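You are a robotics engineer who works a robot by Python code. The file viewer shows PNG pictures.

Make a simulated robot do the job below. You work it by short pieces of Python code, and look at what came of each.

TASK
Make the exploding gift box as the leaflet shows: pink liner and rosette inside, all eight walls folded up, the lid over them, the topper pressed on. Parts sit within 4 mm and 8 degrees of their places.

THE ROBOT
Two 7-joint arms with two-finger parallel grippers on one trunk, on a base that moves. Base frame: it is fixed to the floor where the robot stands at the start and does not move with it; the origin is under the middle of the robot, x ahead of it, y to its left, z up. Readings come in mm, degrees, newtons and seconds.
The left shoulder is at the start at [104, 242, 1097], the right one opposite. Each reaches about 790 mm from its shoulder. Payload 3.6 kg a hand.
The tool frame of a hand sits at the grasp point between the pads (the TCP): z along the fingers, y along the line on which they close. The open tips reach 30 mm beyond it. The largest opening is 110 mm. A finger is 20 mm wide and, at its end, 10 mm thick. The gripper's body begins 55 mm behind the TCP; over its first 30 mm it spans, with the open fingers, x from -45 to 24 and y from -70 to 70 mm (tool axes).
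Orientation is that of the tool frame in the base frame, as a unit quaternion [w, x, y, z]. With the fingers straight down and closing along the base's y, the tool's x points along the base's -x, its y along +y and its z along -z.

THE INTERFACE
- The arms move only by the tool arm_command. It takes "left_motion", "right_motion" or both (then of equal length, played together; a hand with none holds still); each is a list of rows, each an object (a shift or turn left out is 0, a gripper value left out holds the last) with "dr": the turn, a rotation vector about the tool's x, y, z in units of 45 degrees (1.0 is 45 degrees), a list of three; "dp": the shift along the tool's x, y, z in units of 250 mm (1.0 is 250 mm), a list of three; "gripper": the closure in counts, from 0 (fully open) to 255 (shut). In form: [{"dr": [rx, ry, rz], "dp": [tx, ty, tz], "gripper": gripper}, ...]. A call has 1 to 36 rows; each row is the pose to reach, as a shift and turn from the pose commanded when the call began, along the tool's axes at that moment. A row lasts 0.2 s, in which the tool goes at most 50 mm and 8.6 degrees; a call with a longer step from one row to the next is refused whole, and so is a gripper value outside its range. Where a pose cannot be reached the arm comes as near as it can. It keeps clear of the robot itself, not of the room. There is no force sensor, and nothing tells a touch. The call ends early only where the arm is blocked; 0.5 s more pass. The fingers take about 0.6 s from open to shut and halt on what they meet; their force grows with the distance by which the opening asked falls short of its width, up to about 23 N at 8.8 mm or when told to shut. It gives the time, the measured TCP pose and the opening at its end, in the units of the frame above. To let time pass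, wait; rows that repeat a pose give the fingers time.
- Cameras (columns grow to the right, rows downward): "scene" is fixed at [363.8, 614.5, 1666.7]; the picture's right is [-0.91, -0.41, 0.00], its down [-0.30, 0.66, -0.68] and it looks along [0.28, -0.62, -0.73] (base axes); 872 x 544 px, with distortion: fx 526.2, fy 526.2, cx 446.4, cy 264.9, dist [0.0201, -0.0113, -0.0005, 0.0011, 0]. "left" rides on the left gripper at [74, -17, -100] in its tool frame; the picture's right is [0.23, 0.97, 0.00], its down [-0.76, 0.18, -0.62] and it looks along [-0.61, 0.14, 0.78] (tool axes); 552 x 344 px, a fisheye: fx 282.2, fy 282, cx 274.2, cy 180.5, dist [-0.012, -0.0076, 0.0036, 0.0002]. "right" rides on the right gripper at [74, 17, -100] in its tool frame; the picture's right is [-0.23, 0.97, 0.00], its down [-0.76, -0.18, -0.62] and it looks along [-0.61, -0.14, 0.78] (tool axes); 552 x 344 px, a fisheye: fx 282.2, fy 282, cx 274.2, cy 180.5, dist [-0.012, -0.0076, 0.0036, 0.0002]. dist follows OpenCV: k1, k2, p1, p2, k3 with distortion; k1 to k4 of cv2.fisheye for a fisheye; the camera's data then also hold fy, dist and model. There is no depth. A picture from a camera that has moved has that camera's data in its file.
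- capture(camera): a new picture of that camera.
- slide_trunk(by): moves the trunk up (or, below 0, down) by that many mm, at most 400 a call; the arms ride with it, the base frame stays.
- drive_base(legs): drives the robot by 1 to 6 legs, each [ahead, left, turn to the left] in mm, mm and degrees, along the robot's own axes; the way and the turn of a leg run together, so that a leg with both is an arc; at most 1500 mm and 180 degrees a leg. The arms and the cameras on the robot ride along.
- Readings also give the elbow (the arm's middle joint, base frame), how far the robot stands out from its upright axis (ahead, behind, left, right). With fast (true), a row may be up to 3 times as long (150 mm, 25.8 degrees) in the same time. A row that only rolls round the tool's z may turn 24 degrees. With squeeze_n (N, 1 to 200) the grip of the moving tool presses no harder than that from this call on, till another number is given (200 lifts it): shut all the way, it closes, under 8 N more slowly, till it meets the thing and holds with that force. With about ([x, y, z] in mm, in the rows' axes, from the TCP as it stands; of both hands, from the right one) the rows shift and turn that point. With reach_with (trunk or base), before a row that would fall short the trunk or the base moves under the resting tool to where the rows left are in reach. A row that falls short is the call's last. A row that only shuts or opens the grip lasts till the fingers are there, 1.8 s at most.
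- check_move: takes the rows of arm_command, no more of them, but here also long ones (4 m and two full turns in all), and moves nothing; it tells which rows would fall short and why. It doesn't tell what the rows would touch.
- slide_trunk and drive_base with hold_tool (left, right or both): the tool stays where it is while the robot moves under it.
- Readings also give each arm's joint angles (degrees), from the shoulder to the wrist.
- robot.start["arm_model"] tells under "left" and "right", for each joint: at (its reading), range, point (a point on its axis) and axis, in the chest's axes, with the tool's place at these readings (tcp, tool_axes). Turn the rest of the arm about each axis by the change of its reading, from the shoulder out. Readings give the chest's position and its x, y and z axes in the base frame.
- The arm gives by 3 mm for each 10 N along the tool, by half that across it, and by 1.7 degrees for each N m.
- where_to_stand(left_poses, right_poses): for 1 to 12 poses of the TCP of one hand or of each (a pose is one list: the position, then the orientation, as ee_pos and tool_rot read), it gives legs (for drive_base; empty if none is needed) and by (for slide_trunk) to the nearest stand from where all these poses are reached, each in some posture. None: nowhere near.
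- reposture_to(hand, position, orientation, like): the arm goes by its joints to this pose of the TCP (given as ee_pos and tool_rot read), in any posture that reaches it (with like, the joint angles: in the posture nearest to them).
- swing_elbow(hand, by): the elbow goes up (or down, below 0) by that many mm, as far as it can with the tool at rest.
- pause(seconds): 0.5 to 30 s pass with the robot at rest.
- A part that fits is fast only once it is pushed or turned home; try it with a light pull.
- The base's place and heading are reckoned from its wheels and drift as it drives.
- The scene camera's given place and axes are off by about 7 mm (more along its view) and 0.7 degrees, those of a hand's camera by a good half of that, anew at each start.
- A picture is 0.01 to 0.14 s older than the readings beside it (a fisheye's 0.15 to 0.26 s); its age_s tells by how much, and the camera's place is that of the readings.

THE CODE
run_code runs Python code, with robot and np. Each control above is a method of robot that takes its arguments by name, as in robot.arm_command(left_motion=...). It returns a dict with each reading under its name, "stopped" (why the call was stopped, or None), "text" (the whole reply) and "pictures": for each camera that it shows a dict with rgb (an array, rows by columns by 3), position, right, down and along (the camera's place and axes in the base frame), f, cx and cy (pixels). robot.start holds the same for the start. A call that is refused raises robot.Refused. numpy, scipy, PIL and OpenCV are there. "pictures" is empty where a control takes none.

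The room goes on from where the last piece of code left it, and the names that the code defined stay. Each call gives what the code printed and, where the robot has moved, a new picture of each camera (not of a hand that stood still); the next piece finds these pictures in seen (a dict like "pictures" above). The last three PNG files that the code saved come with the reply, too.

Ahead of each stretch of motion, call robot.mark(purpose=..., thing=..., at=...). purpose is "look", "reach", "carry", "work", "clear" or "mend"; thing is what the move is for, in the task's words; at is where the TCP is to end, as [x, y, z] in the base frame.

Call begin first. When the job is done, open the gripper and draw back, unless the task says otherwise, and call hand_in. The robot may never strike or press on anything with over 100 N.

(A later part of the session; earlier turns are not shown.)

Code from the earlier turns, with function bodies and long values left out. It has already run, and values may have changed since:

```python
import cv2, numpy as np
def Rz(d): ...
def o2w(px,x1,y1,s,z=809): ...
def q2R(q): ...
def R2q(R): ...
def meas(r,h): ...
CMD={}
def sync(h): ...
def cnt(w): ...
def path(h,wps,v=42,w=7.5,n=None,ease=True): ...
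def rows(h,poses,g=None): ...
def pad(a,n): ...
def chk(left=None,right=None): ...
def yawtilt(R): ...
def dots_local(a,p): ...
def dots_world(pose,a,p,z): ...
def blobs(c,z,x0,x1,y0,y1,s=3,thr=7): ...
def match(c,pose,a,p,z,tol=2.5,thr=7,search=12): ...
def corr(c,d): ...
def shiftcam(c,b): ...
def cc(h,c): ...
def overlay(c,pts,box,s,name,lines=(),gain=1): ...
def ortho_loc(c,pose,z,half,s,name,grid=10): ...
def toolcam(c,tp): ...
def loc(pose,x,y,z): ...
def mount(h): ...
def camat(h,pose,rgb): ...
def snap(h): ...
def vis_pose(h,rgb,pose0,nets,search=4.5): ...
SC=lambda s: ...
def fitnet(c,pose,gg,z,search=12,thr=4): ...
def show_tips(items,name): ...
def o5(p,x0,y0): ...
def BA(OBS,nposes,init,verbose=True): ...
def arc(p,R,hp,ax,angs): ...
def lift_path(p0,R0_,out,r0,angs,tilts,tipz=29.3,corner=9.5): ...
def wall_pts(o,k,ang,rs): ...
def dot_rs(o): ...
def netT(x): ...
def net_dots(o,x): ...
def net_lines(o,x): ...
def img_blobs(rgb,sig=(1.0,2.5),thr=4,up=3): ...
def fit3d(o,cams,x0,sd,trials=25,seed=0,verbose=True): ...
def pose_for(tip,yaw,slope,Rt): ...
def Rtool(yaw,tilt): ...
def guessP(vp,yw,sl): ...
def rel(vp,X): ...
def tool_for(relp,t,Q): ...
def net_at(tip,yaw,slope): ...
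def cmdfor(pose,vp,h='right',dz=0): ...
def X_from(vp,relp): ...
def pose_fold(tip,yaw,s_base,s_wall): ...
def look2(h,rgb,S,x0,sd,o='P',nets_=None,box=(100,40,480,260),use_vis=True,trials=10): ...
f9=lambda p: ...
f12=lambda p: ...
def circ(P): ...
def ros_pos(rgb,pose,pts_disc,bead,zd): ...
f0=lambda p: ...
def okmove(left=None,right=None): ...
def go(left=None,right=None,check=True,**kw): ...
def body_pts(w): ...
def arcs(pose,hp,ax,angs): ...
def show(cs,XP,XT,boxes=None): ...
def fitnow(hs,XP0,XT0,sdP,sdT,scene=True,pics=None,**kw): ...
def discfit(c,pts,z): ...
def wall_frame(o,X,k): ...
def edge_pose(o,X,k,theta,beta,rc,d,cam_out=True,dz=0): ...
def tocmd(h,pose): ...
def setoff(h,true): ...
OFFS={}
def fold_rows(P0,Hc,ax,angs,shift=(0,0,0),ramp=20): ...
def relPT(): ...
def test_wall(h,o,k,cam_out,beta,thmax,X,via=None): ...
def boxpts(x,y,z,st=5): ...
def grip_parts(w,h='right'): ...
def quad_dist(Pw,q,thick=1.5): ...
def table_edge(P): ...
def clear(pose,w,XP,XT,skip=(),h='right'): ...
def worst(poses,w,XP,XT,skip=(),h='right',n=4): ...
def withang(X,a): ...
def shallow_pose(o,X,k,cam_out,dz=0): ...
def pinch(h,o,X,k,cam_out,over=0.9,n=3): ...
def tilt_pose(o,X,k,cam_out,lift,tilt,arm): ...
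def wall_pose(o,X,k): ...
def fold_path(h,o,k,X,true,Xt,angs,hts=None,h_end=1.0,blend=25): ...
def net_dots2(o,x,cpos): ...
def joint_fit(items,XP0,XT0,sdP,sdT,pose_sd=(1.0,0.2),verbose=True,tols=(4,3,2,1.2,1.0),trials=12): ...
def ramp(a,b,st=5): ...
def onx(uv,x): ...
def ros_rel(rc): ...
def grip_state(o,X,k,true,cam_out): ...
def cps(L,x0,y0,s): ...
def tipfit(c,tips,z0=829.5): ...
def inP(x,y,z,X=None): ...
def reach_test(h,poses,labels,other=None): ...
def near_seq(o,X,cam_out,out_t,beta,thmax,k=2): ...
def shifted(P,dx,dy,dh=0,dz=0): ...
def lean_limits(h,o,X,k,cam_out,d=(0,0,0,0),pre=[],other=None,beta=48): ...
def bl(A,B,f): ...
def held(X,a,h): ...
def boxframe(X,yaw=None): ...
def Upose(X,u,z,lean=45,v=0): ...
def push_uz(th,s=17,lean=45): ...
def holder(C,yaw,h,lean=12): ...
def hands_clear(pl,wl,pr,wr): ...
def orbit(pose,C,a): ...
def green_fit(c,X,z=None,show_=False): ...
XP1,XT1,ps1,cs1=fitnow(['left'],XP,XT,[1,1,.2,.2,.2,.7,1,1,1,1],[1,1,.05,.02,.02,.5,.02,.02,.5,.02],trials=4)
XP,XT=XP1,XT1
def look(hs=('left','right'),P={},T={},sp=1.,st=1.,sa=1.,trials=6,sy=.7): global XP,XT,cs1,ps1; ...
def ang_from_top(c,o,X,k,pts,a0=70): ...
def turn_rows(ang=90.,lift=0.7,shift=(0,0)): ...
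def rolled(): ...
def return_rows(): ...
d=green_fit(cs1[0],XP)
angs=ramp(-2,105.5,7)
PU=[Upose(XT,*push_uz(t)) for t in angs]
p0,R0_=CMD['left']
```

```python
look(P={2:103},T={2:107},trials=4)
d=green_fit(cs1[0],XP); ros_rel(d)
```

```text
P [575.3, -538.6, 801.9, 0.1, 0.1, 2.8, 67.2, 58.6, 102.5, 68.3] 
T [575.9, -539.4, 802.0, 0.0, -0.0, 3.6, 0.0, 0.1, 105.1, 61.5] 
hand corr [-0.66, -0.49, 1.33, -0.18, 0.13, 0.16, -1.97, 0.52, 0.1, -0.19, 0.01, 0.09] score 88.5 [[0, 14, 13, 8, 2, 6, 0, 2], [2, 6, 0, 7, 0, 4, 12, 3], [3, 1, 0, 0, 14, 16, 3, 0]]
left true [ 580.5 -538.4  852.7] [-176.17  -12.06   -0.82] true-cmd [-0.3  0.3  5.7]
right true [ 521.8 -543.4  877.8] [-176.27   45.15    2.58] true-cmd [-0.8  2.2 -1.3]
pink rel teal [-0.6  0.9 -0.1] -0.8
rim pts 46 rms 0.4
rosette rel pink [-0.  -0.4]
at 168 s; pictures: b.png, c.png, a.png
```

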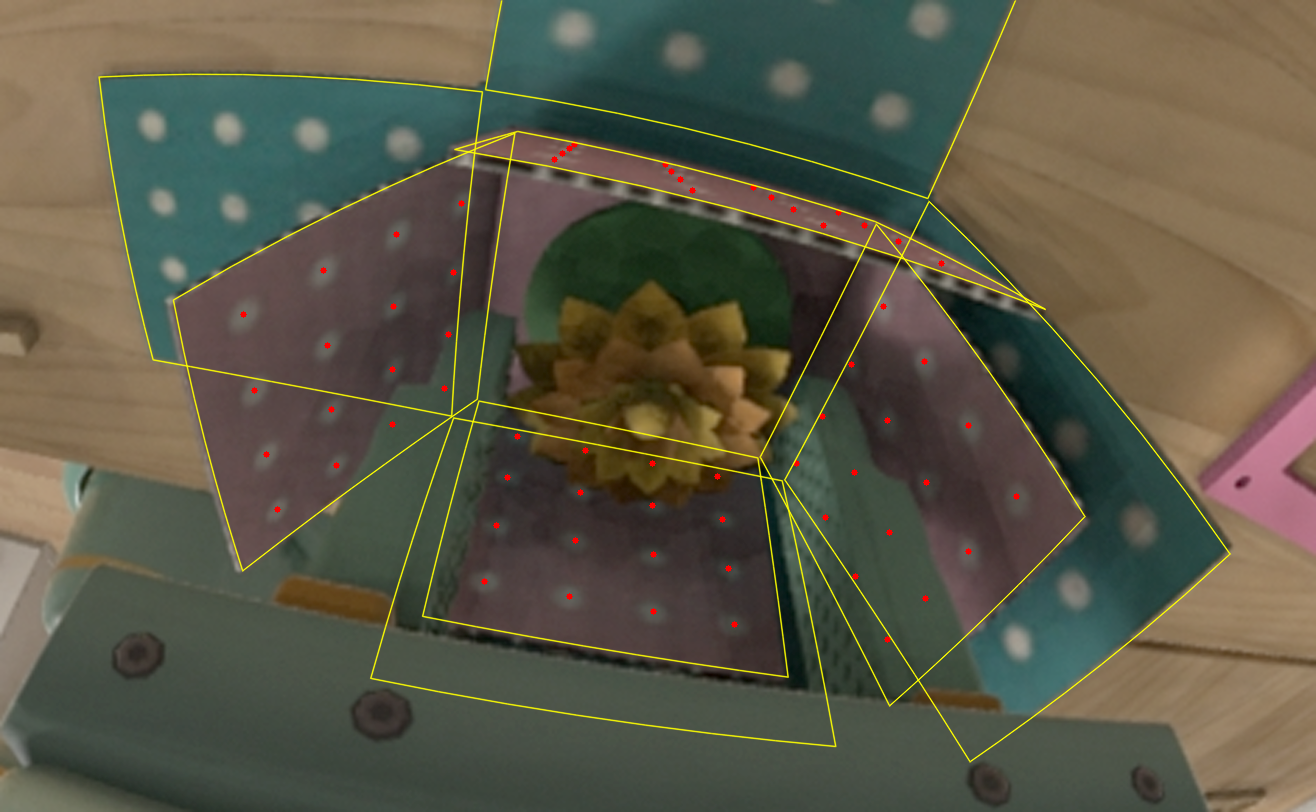

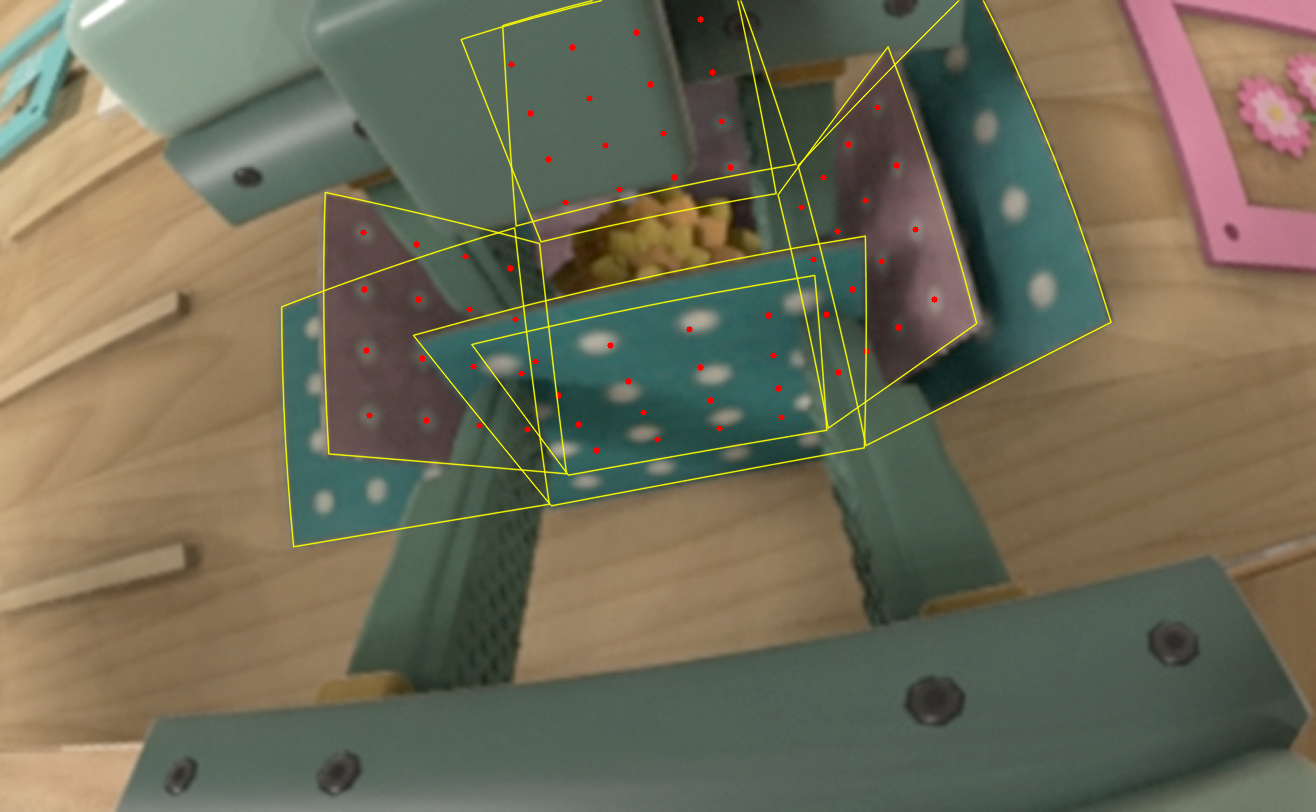

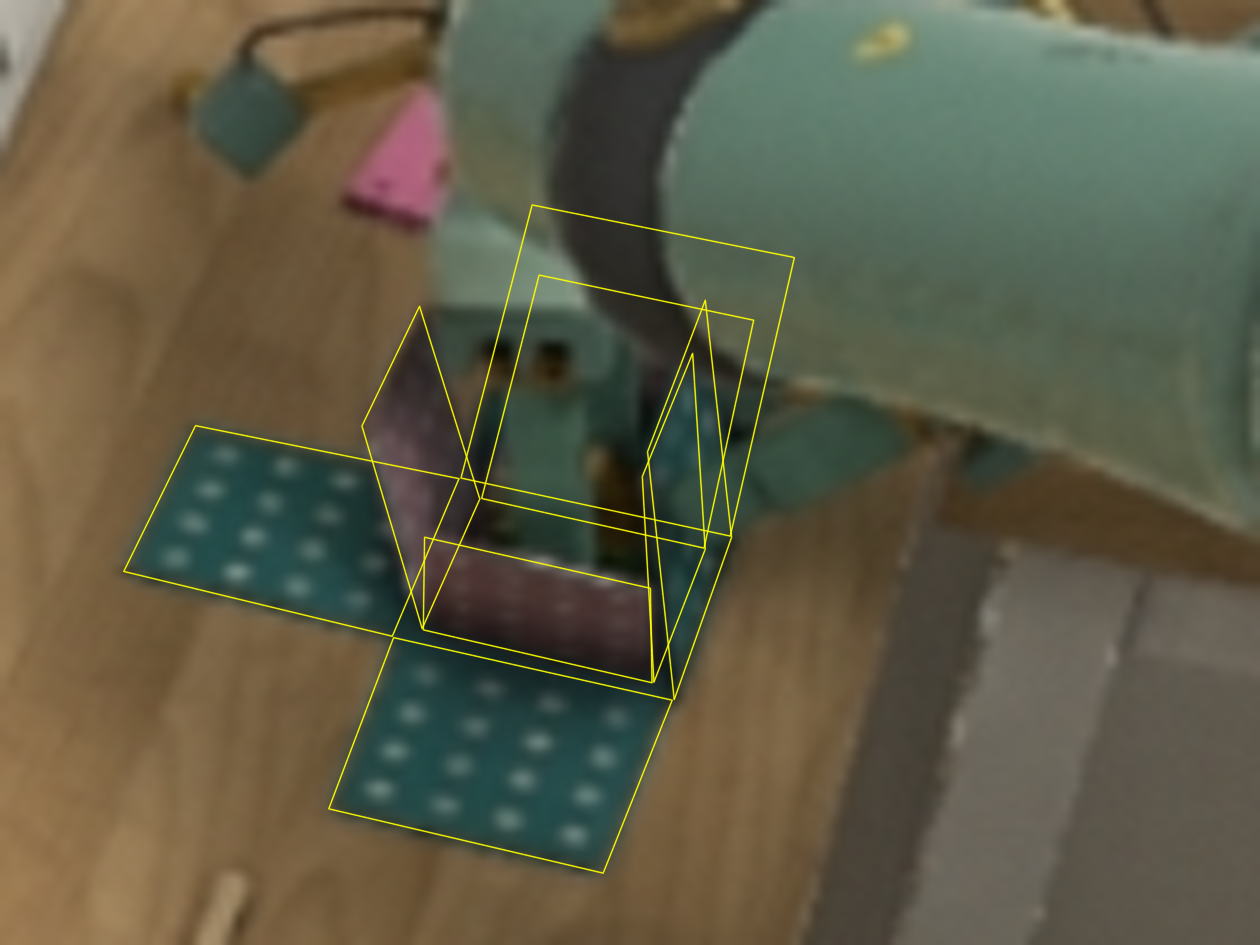

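```python
angs=[107,107.3]+ramp(107.3,79,8)
PU=[Upose(XT,*push_uz(t)) for t in angs]; n=len(PU)
robot.mark(purpose='reach',thing='second teal wall',at=[float(x) for x in PU[-1][0]])
r=go(right=[tocmd('right',p) for p in PU+PU[-1:]*2],gr=[None]*(n-1)+[cnt(92)]*3); print(n)
```

```text
right t 170.0 pos [ 496.2 -545.6  877.9] err [ 3.1  1.9 -2. ] rot err [ 0.1 -0.1 -0.5] w 92.1 q [64.8, 48.5, -110.3, 128.7, 17.4, -74.5, -70.5] elb [261.4, -804.5, 1118.6]
9
at 170 s; pictures: scene, right
```

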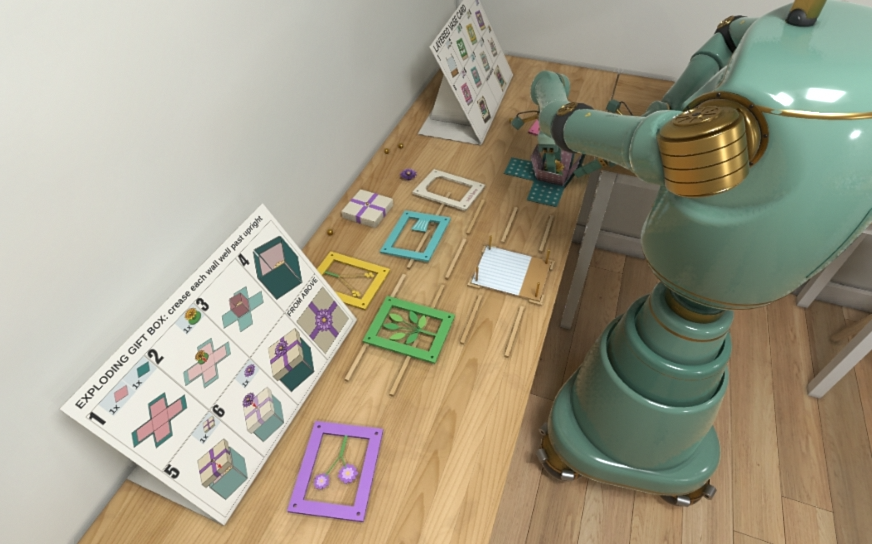

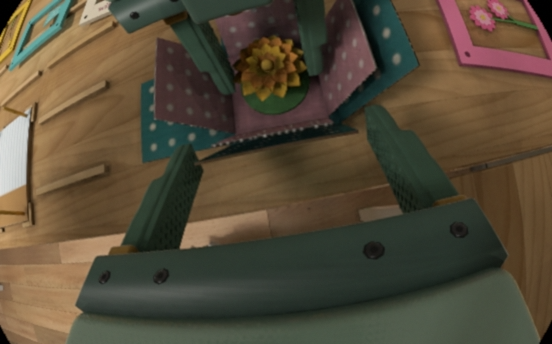

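```python
look(P={2:67},T={2:66},trials=4)
grip_state('T',XT,2,ps1[1],False)
```

```text
P [575.3, -538.8, 802.0, 0.2, 0.1, 2.8, 67.3, 58.6, 69.3, 67.9] 
T [575.8, -539.5, 802.0, -0.0, 0.0, 3.5, 0.0, 0.1, 64.0, 61.6] 
hand corr [-0.63, -0.73, 1.43, -0.19, 0.2, 0.28, -1.75, -0.72, -0.43, -0.06, -0.28, 0.4] score 97.0 [[0, 14, 10, 8, 2, 6, 0, 1], [6, 12, 0, 13, 0, 6, 2, 3], [2, 1, 1, 3, 14, 16, 0, 1]]
left true [ 580.6 -538.6  852.8] [-176.05  -12.13   -0.86] true-cmd [-0.2  0.1  5.8]
right true [ 493.8 -545.5  878.5] [-176.26   45.33    2.6 ] true-cmd [ 0.6  2.  -1.4]
pink rel teal [-0.4  0.7 -0. ] -0.7
corner r,s,n [62.1  0.9 15.5] beta 109.5 hinge height 0.0
at 170 s; pictures: b.png, c.png, a.png
```

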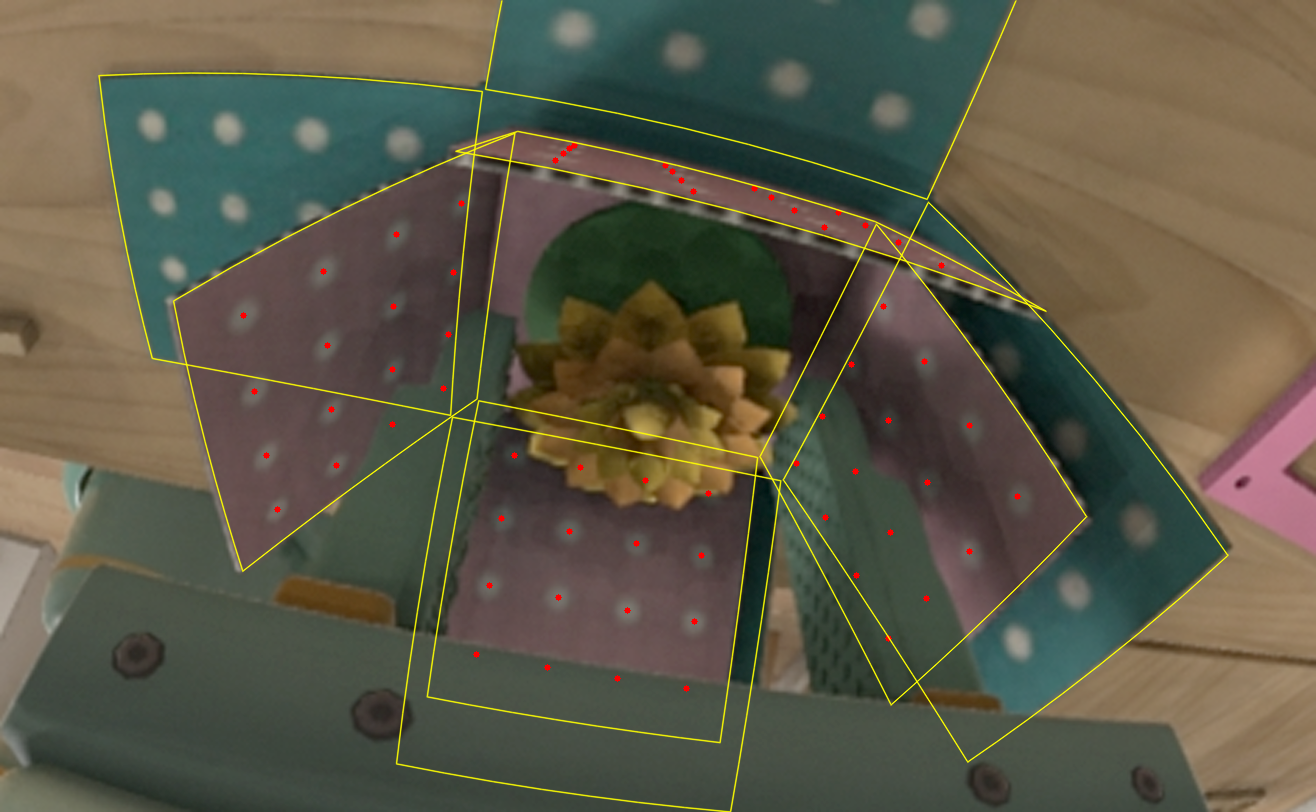

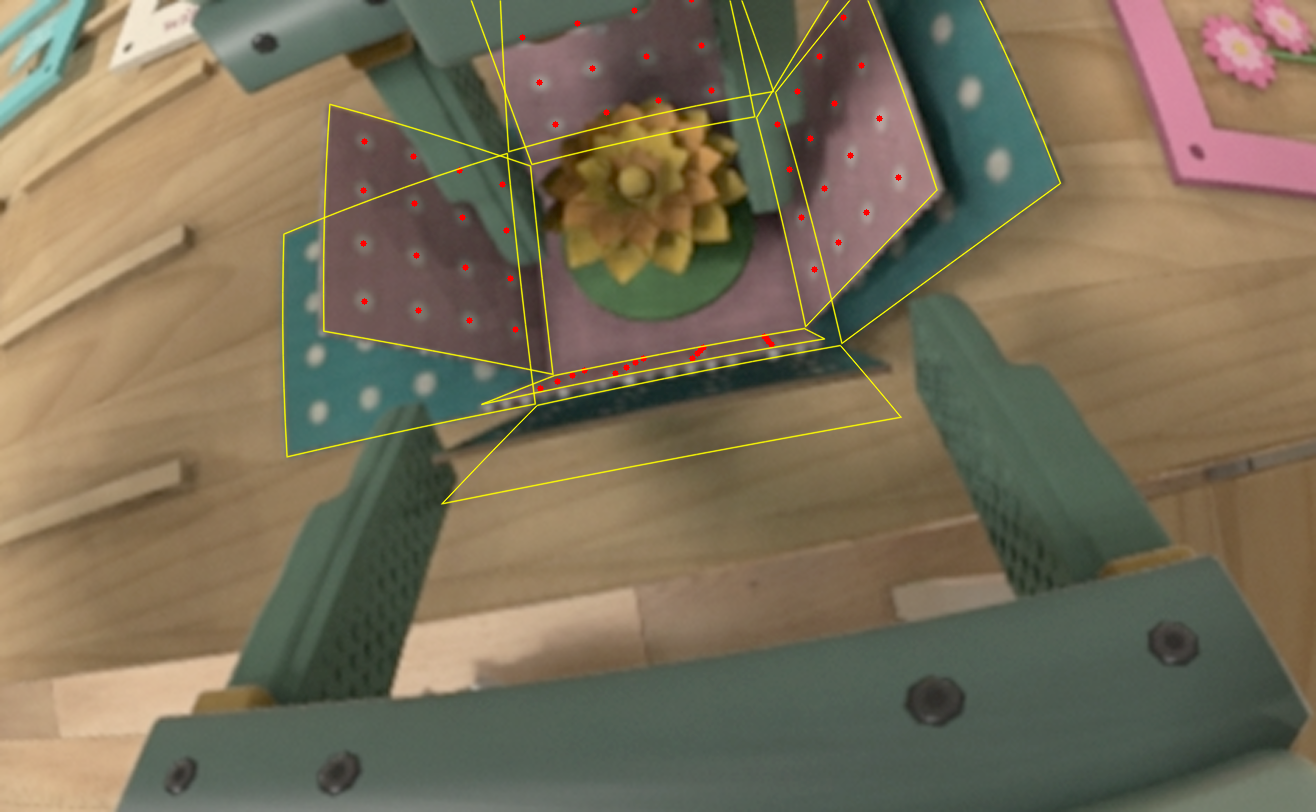

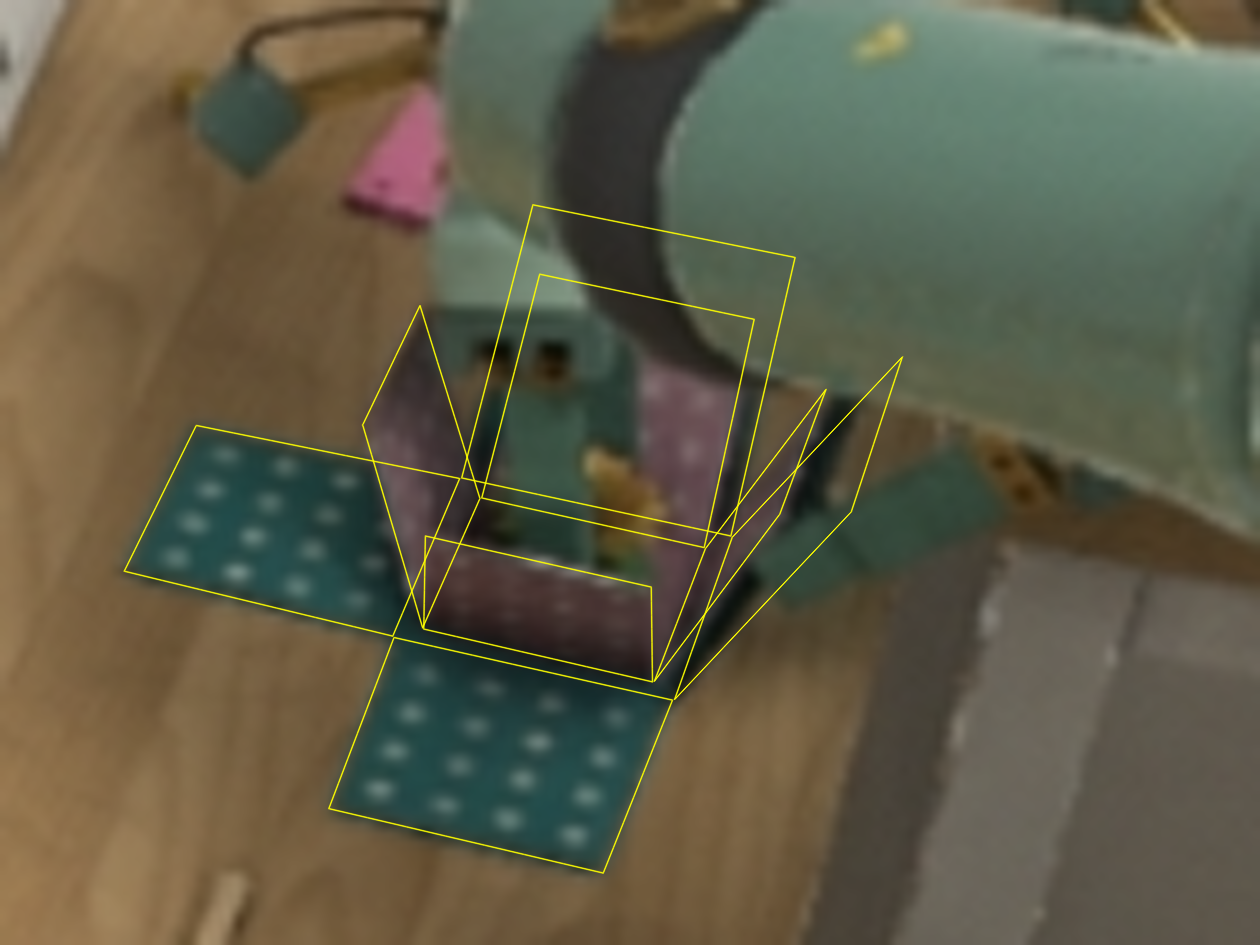

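```python
XT[8]=ang_from_top(cs1[1],'T',XT,2,cps([(460,447),(660,404),(880,370)],40,0,2.8)); grip_state('T',XT,2,ps1[1],False)
OFFS['right']=np.array([1.0,2.3,-1.3])
def turn_pose(base,a,lift,shift=(0,0)):
    p,R=orbit((base[0]+OFFS['right'],base[1]),XT,a); return p-OFFS['right']+[shift[0],shift[1],lift],R
baseR=CMD['right']; pl,Rl=CMD['left']; pressL=CMD['left']
Lp=[(pl+[0,0,z],Rl) for z in (1,4,11,21,28)]
A=ramp(0,45,4.2)
Rp=[baseR]*4+[turn_pose(baseR,a,min(1.8,0.6*(i+1))) for i,a in enumerate(A)]
robot.mark(purpose='work',thing='gift box (turn the next teal wall to the table edge)',at=[float(x) for x in turn_pose(baseR,90,0)[0]])
r=go(left=Lp,right=Rp,gr=cnt(68),squeeze_n=8); print(len(Rp))
```

```text
T 2 [70.6] [-0.5 -0.9  1.4]
corner r,s,n [63.5  0.9  8.3] beta 116.1 hinge height 0.0
left t 174.0 pos [ 580.7 -538.7  877. ] err [-0.1  0.   1.9] rot err [-0.2  0.   0. ] w 50.8 q [69.4, -15.6, -79.6, 40.3, -139.6, 102.0, 44.6] elb [518.4, -271.7, 1120.0]
right t 174.0 pos [ 521.6 -602.3  879.5] err [ 0.5  1.3 -2.2] rot err [ 0.4  0.1 -0.3] w 77.5 q [96.5, 50.8, -139.0, 108.0, 3.9, 2.1, -114.9] elb [280.4, -823.4, 1224.1]
18
at 174 s; pictures: scene, right, left
```

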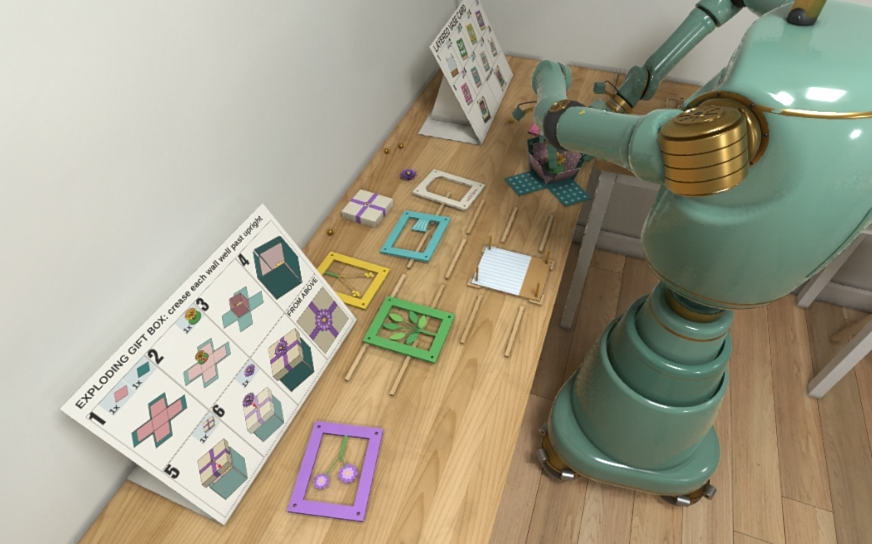

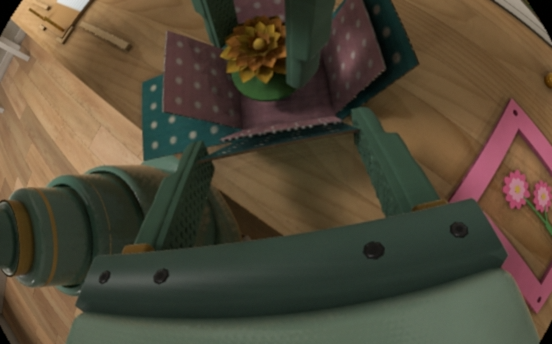

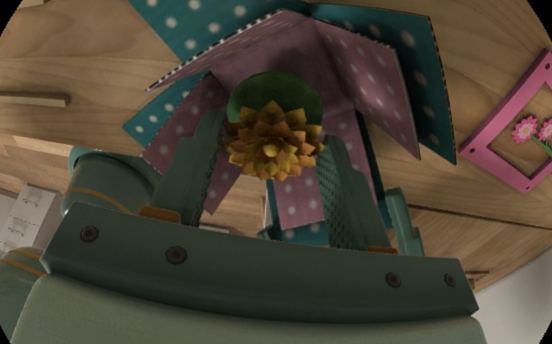

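```python
XPs,XTs=XP.copy(),XT.copy()
X0=XP.copy(); Y0=XT.copy(); X0[5]+=45; Y0[5]+=45; X0[8]=68; X0[:2]+=Rz(Y0[5])[:2,:2]@[0,-3]; X0[2]=803.3; Y0[2]=802.7
pics={h:snap(h) for h in ('left','right','scene')}
XP,XT,ps1,cs1=fitnow(['left','right'],X0,Y0,[2,2,1,1,1,1.5,1,1,2,1],[1.5,1.5,.7,1,1,1,.7,.7,1,1],pics=pics,trials=8); relPT()
grip_state('T',XT,2,ps1[1],False); print('tilt in box frame',(Rz(0)@np.r_[XT[3:5],0]).round(2))
```

```text
P [580.5, -541.8, 802.6, 0.6, -0.1, 45.9, 67.5, 58.6, 69.1, 68.0] 
T [577.1, -538.2, 802.7, 0.3, -0.1, 48.2, 0.2, 0.2, 69.8, 60.8] 
hand corr [-0.56, -0.05, 0.85, 0.02, 0.33, 0.17, 0.49, 0.02, -0.01, 0.02, -0.14, -0.06] score 109.3 [[0, 6, 7, 15, 5, 3, 2, 4], [4, 14, 0, 16, 0, 8, 0, 3], [0, 1, 7, 6, 16, 16, 0, 1]]
left true [ 580.6 -537.6  877.8] [-176.16  -12.25   -0.63] true-cmd [-0.1  1.2  2.8]
right true [ 521.4 -601.5  880.5] [-131.52   28.13   32.31] true-cmd [ 0.3  2.1 -1.2]
pink rel teal [-0.4 -5.  -0. ] -2.4
corner r,s,n [65.4  0.2  8. ] beta 115.1 hinge height 0.6
tilt in box frame [ 0.29 -0.1   0.  ]
at 174 s; pictures: b.png, c.png, a.png
```

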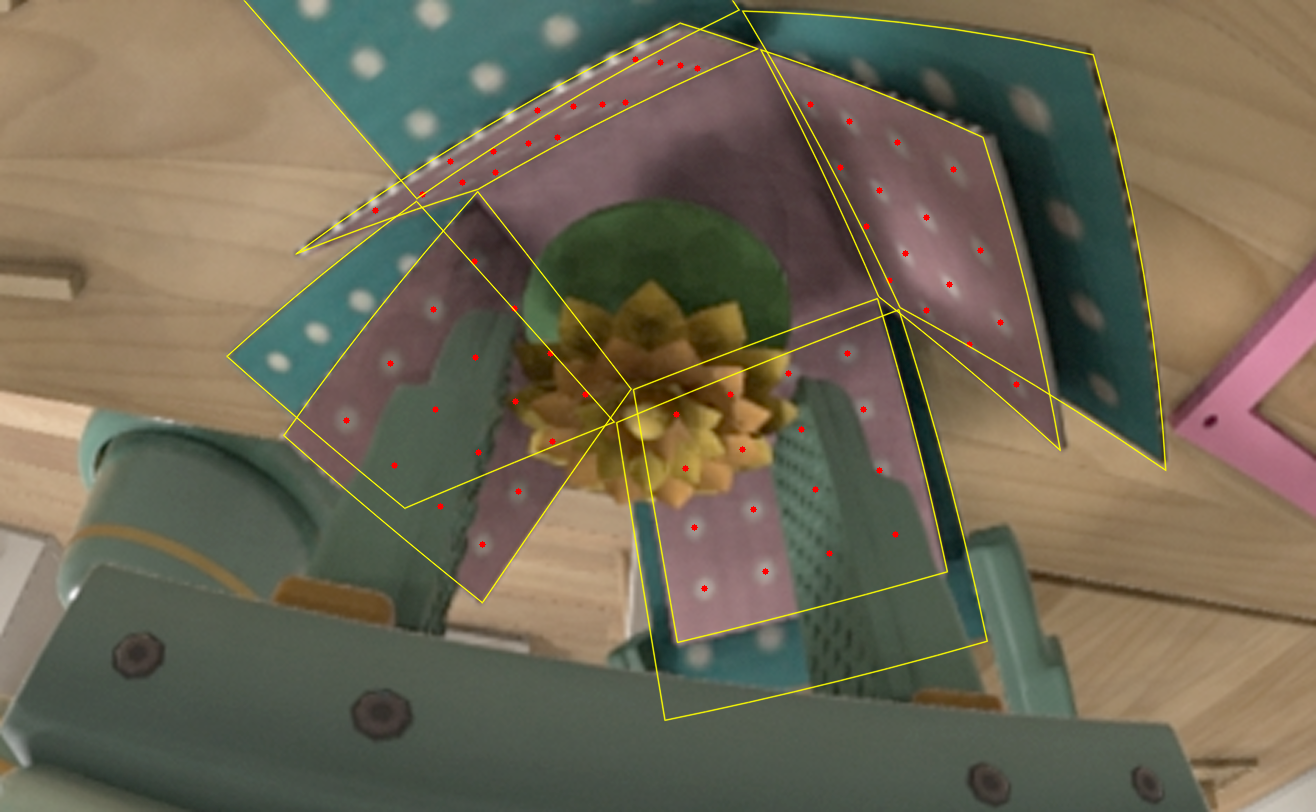

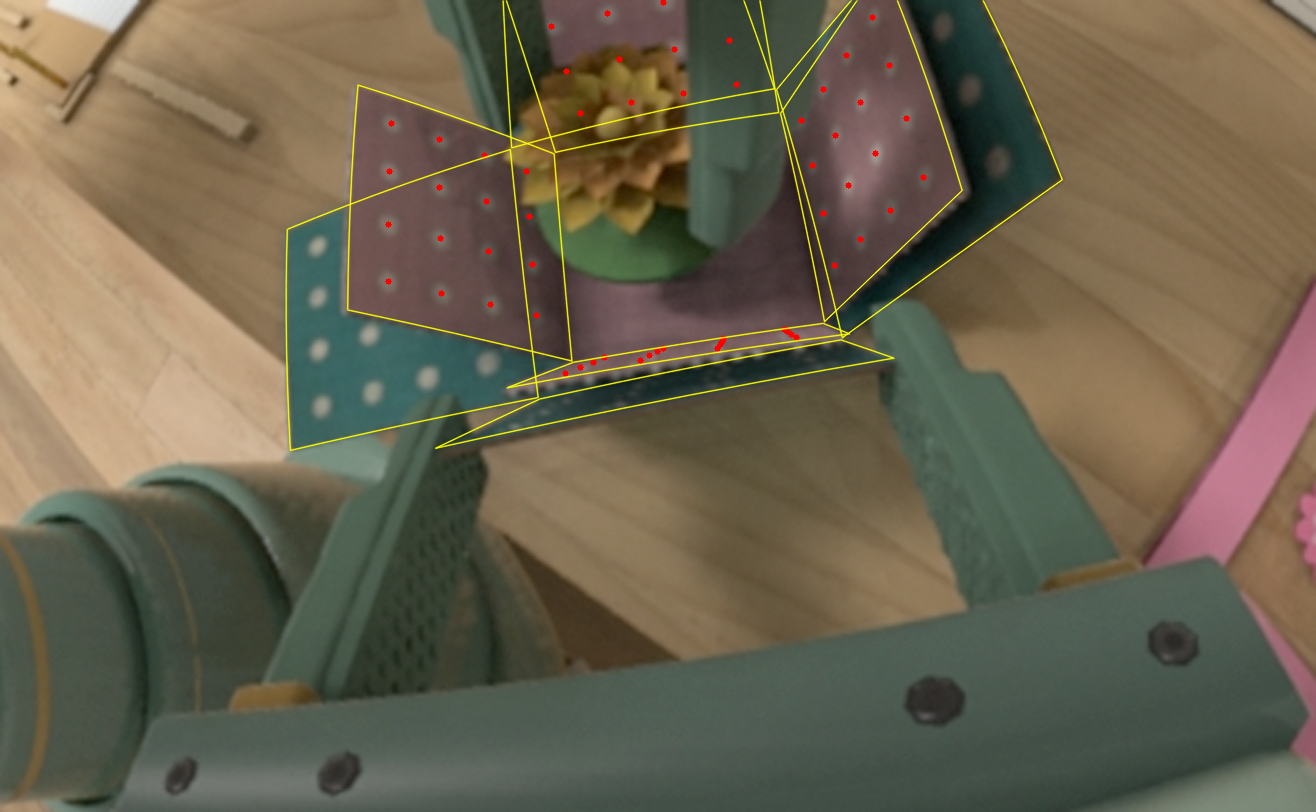

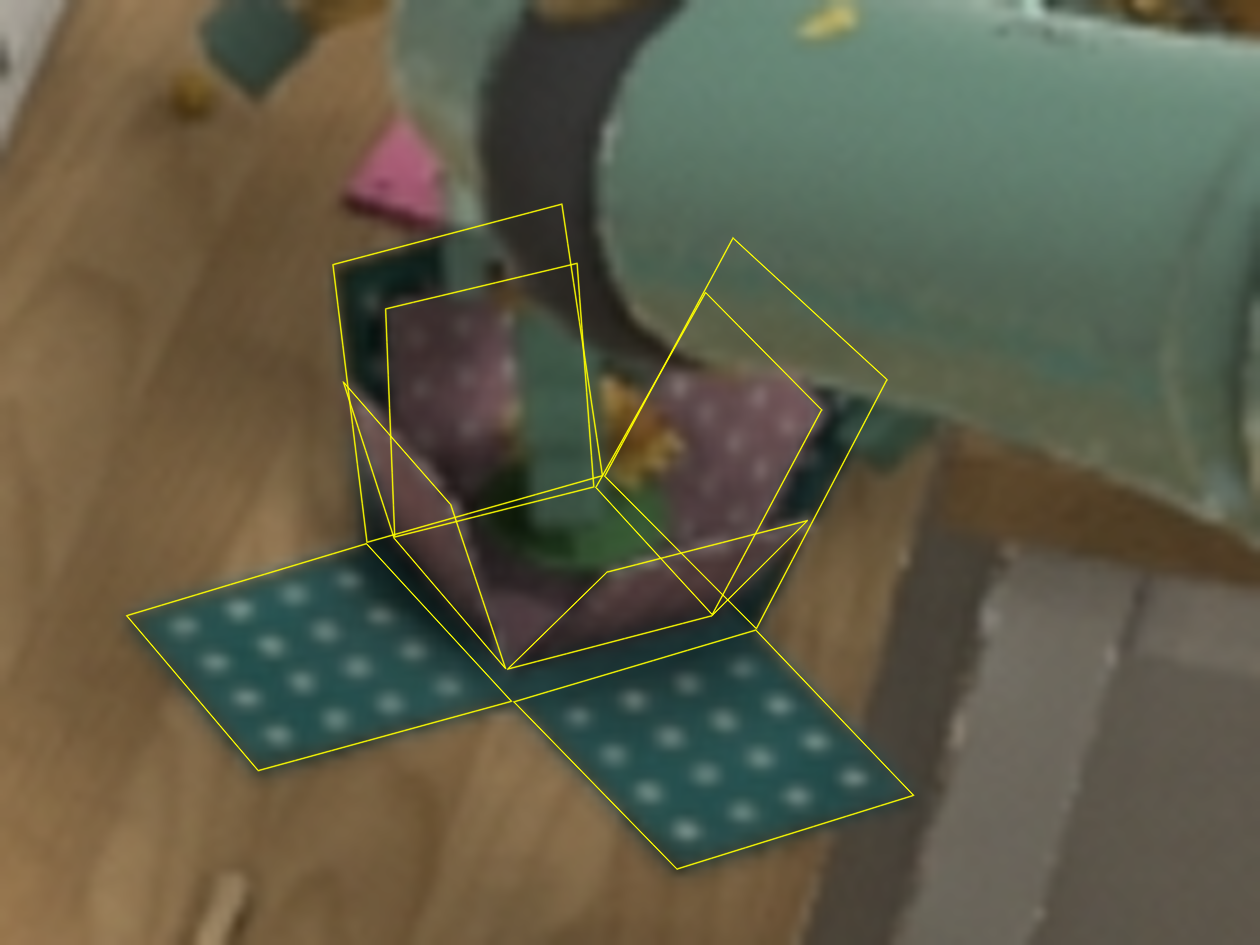

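```python
XPm,XTm=XP.copy(),XT.copy(); XT=XTs.copy()
A=ramp(45,90.3,4.2); n=len(A)
Rp=[turn_pose(baseR,a,min(2.0,0.3+0.9*(n-1-i)),shift=(-1.0*(i+1)/n,-1.0*(i+1)/n)) for i,a in enumerate(A)]
r=go(right=Rp+Rp[-1:]); print(len(Rp))
```

```text
right t 177.0 pos [ 581.9 -622.8  879.1] err [ 1.9  1.6 -1.1] rot err [ 0.   0.1 -0.4] w 77.5 q [86.4, 33.0, -123.5, 62.6, -44.0, 71.7, -135.6] elb [359.9, -768.7, 1183.6]
14
at 177 s; pictures: scene, right
```

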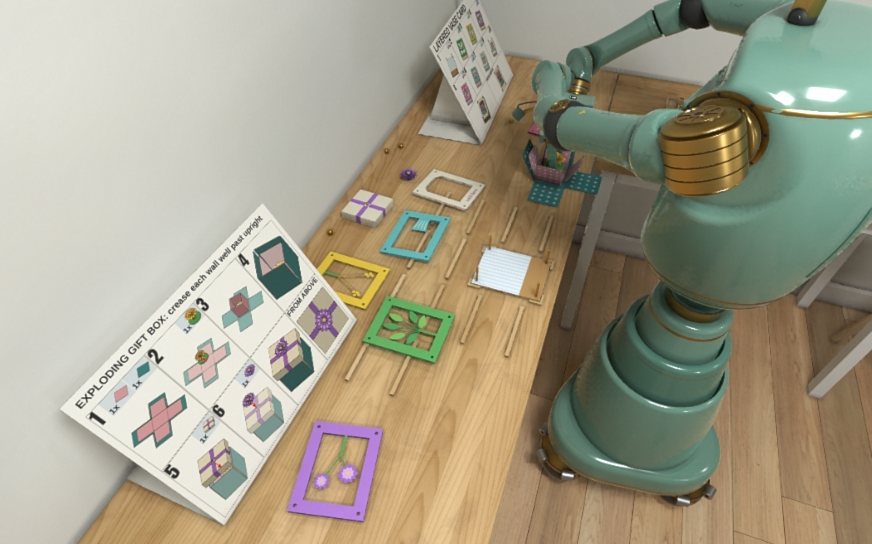

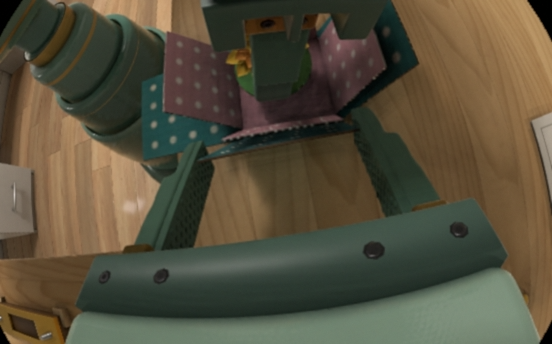

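```python
XP=XPm.copy(); XT=XTm.copy(); XT[5]=3.7; XP[5]=1.5; XT[:2]=[575.5,-539.5]; XP[:2]=XT[:2]+[7,0]; rolled()
look(T={3:69},sp=2.5,st=1.5,sy=1.5,trials=8)
d=green_fit(cs1[0],XP,z=803.5+25); ros_rel(d); grip_state('T',XT,3,ps1[1],False)
```

```text
P [580.5, -538.9, 802.3, -0.0, 0.3, 1.7, 67.8, 68.4, 58.6, 68.8] 
T [575.0, -538.5, 802.0, 0.0, -0.0, 3.8, 60.8, 0.2, 0.2, 69.1] 
hand corr [-0.25, -0.8, 1.08, -0.19, -0.07, 0.25, -0.26, -0.82, 0.43, -0.05, -0.08, 0.04] score 118.1 [[0, 16, 10, 13, 1, 10, 0, 2], [12, 0, 15, 0, 1, 0, 8, 0], [5, 9, 0, 2, 1, 16, 16, 0]]
left true [ 581.1 -538.1  878. ] [-176.08  -11.85   -0.85] true-cmd [0.3 0.6 2.9]
right true [ 580.9 -622.8  880.5] [-86.18  -2.65  44.93] true-cmd [1.  1.6 0.3]
pink rel teal [ 5.5 -0.7  0.3] -2.1
rim pts 51 rms 0.3
rosette rel pink [-3.6  0.6]
corner r,s,n [65.9  0.4  8.5] beta 114.1 hinge height 0.0
at 177 s; pictures: b.png, c.png, a.png
```

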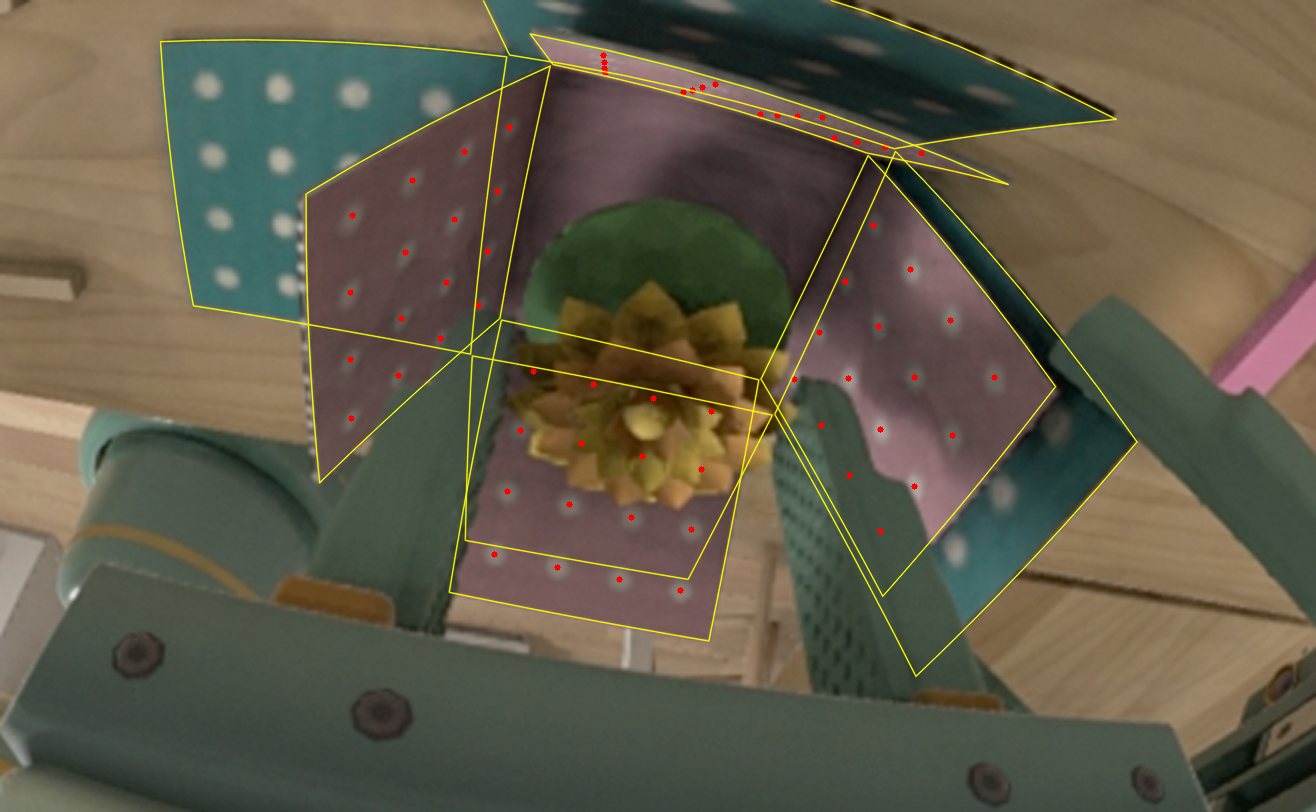

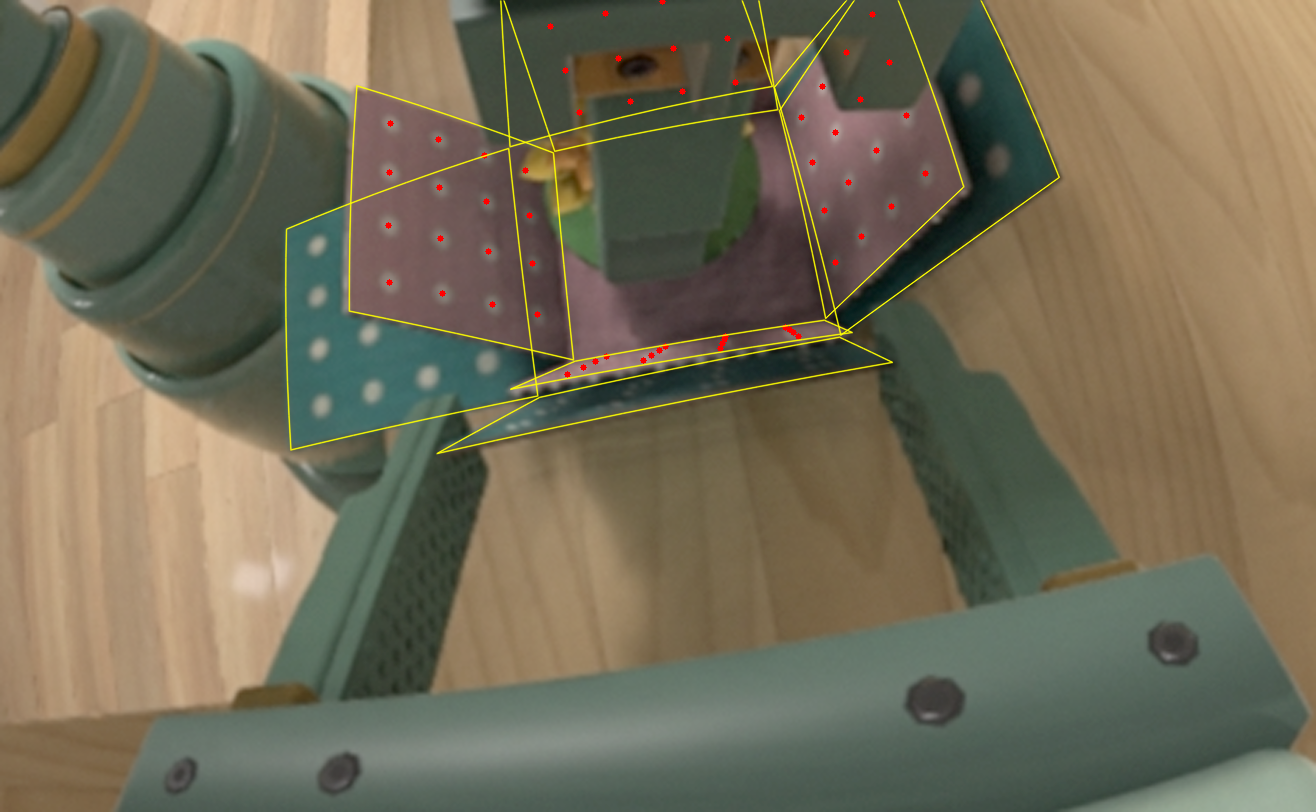

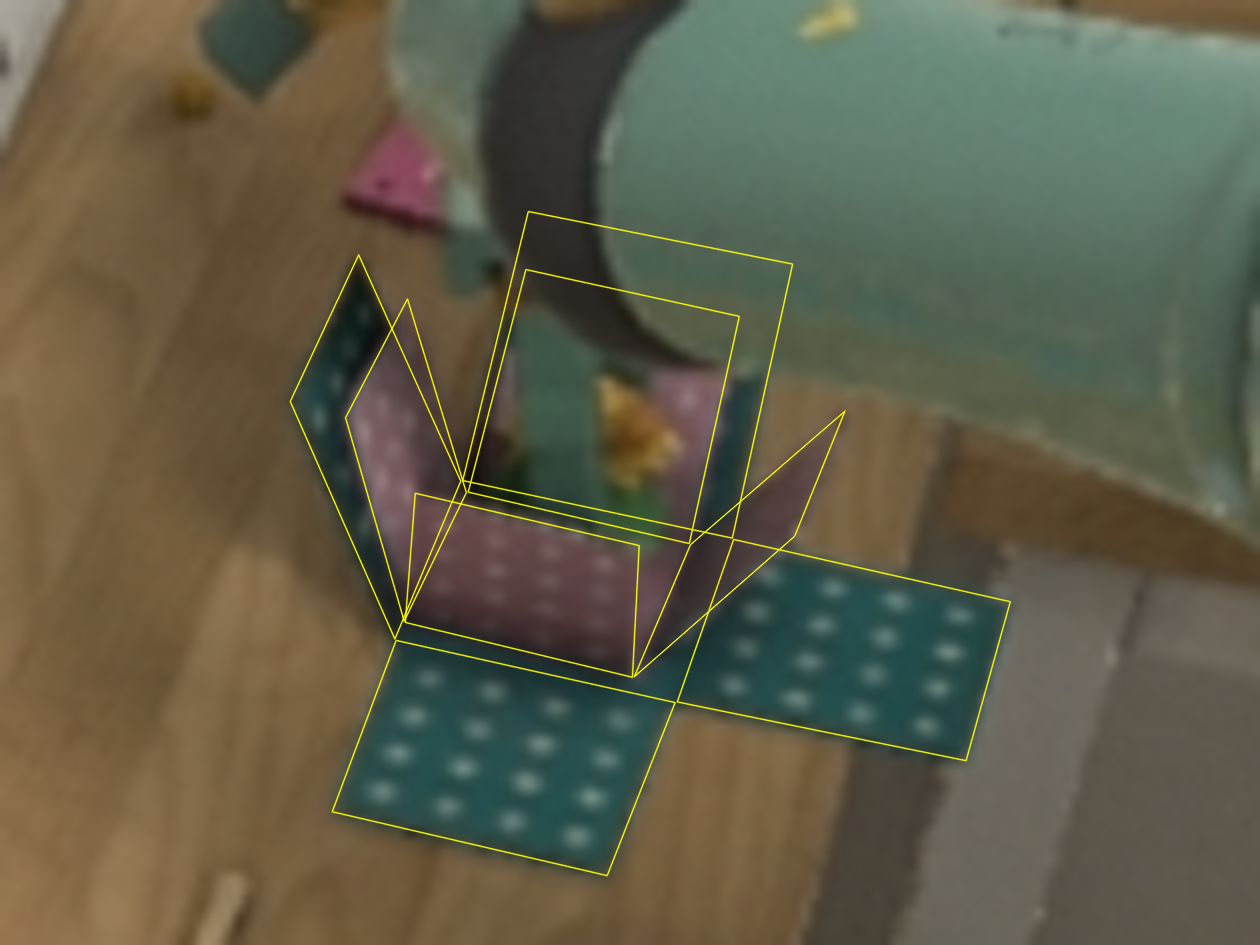

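```python
yw=XT[5]; ex,ey=Rz(yw)[:,0],Rz(yw)[:,1]
pressL=(pressL[0]+[-0.1,0.6,0],pressL[1]); pb,Rb=pressL
def nudge_rows(pb,Rb,back=10.2,dv=4.0):
    return [(pb+ex*a+ey*b+[0,0,c],Rb) for a,b,c in [(0,0,21),(-.5,1,12),(-2,dv*.7,6.5),(-5,dv,5.1),(-8,dv,5.1),(-back+.3,dv,5.1),(-back,dv,5.1),(-back+2,dv*.8,5.5),(-3,dv*.3,5.5),(0,0,5.5),(0,0,4.6),(0,0,2.4),(0,0,0)]]
Lp=nudge_rows(pb,Rb)
OFFS['right']=np.array([0.9,2.6,-1.0])
Rr=return_rows(); Rp=[CMD['right']]*12+Rr; print(len(Rr))
print(worst([(p[0]+OFFS['right'],p[1]) for p in Rr[2:]],70,XP,XT))
robot.mark(purpose='mend',thing='pink liner',at=[float(x) for x in pb])
r=go(left=Lp,squeeze_n=16)
robot.mark(purpose='reach',thing='third teal wall',at=[float(x) for x in Rp[-1][0]])
r=go(right=[CMD['right']]+Rr,gr=[cnt(92)]*5+[cnt(50)],squeeze_n=16)
```

```text
18
[('finger-T3', (16.5, 0)), ('finger-table', (17.3, 15)), ('finger-P3', (37.2, 0)), ('finger-P2', (49.7, 5))]
left t 179.8 pos [ 580.5 -538.3  852.9] err [-0.2 -0.2  5.8] rot err [-0.2  0.   0. ] w 50.4 q [67.5, -18.4, -79.7, 33.1, -139.0, 97.9, 42.4] elb [504.1, -283.5, 1112.8]
right t 184.3 pos [ 432.7 -547.8  796.7] err [ 0.7  2.7 -2.3] rot err [ 0.1 -0.3 -0.2] w 50.4 q [55.3, 47.6, -119.7, 121.0, -3.1, -72.4, -59.0] elb [237.5, -797.4, 1086.7]
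at 184 s; pictures: scene, right, left
```

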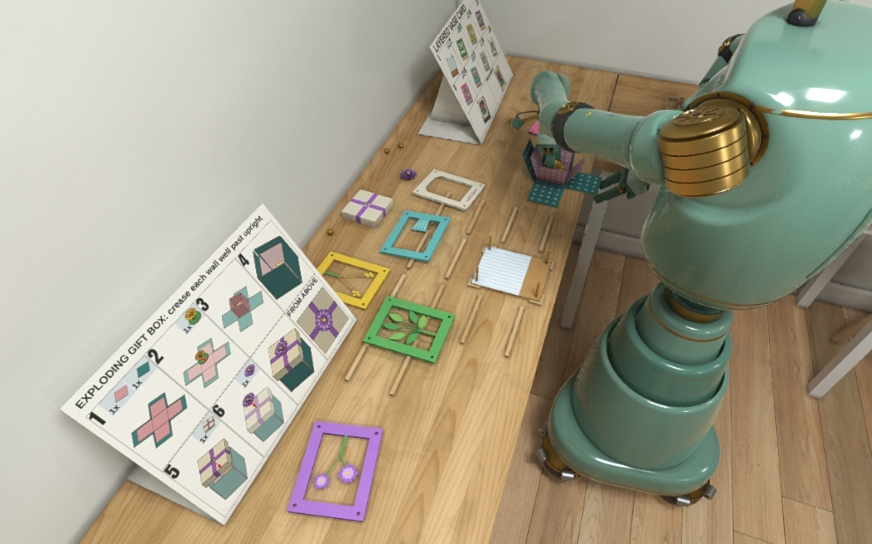

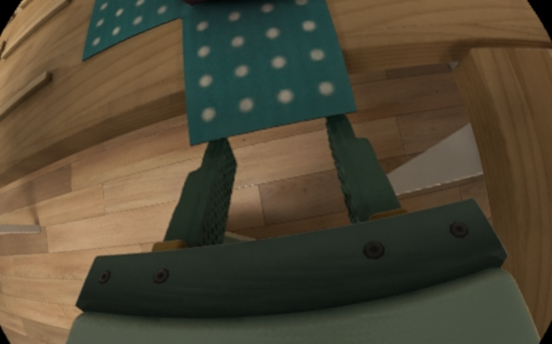

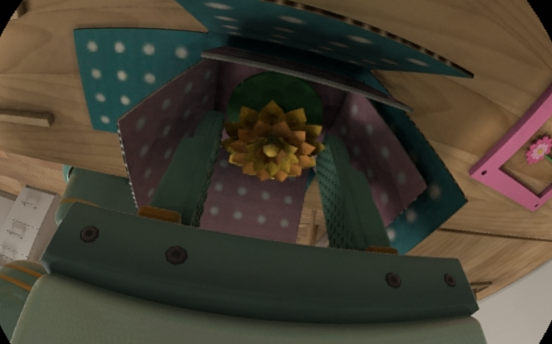

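```python
XP[:2]=XT[:2]+[0,0]; XP[5]=2.8
look(sp=1.5,st=1,sy=1,trials=6)
d=green_fit(cs1[0],XP); ros_rel(d)
```

```text
P [574.9, -537.9, 802.0, 0.2, 0.1, 2.2, 66.5, 68.4, 58.1, 69.3] 
T [575.0, -537.8, 802.0, 0.0, -0.0, 3.6, 61.4, 0.2, 0.2, 69.0] 
hand corr [-1.22, -0.81, -0.28, -0.1, -0.11, 0.01, -1.34, -1.34, 1.04, -0.13, -0.0, 0.13] score 89.2 [[0, 11, 10, 8, 0, 9, 0, 2], [0, 0, 0, 0, 0, 7, 11, 0], [4, 10, 1, 5, 3, 16, 14, 0]]
left true [ 579.8 -538.1  852.5] [-176.54  -11.93   -0.69] true-cmd [-0.9  0.   5.5]
right true [ 430.7 -548.3  798.7] [-176.02   45.3     2.74] true-cmd [-1.3  2.1 -0.2]
pink rel teal [-0.1 -0.1  0. ] -1.4
rim pts 34 rms 0.2
rosette rel pink [ 0.4 -0.5]
at 184 s; pictures: b.png, c.png, a.png
```

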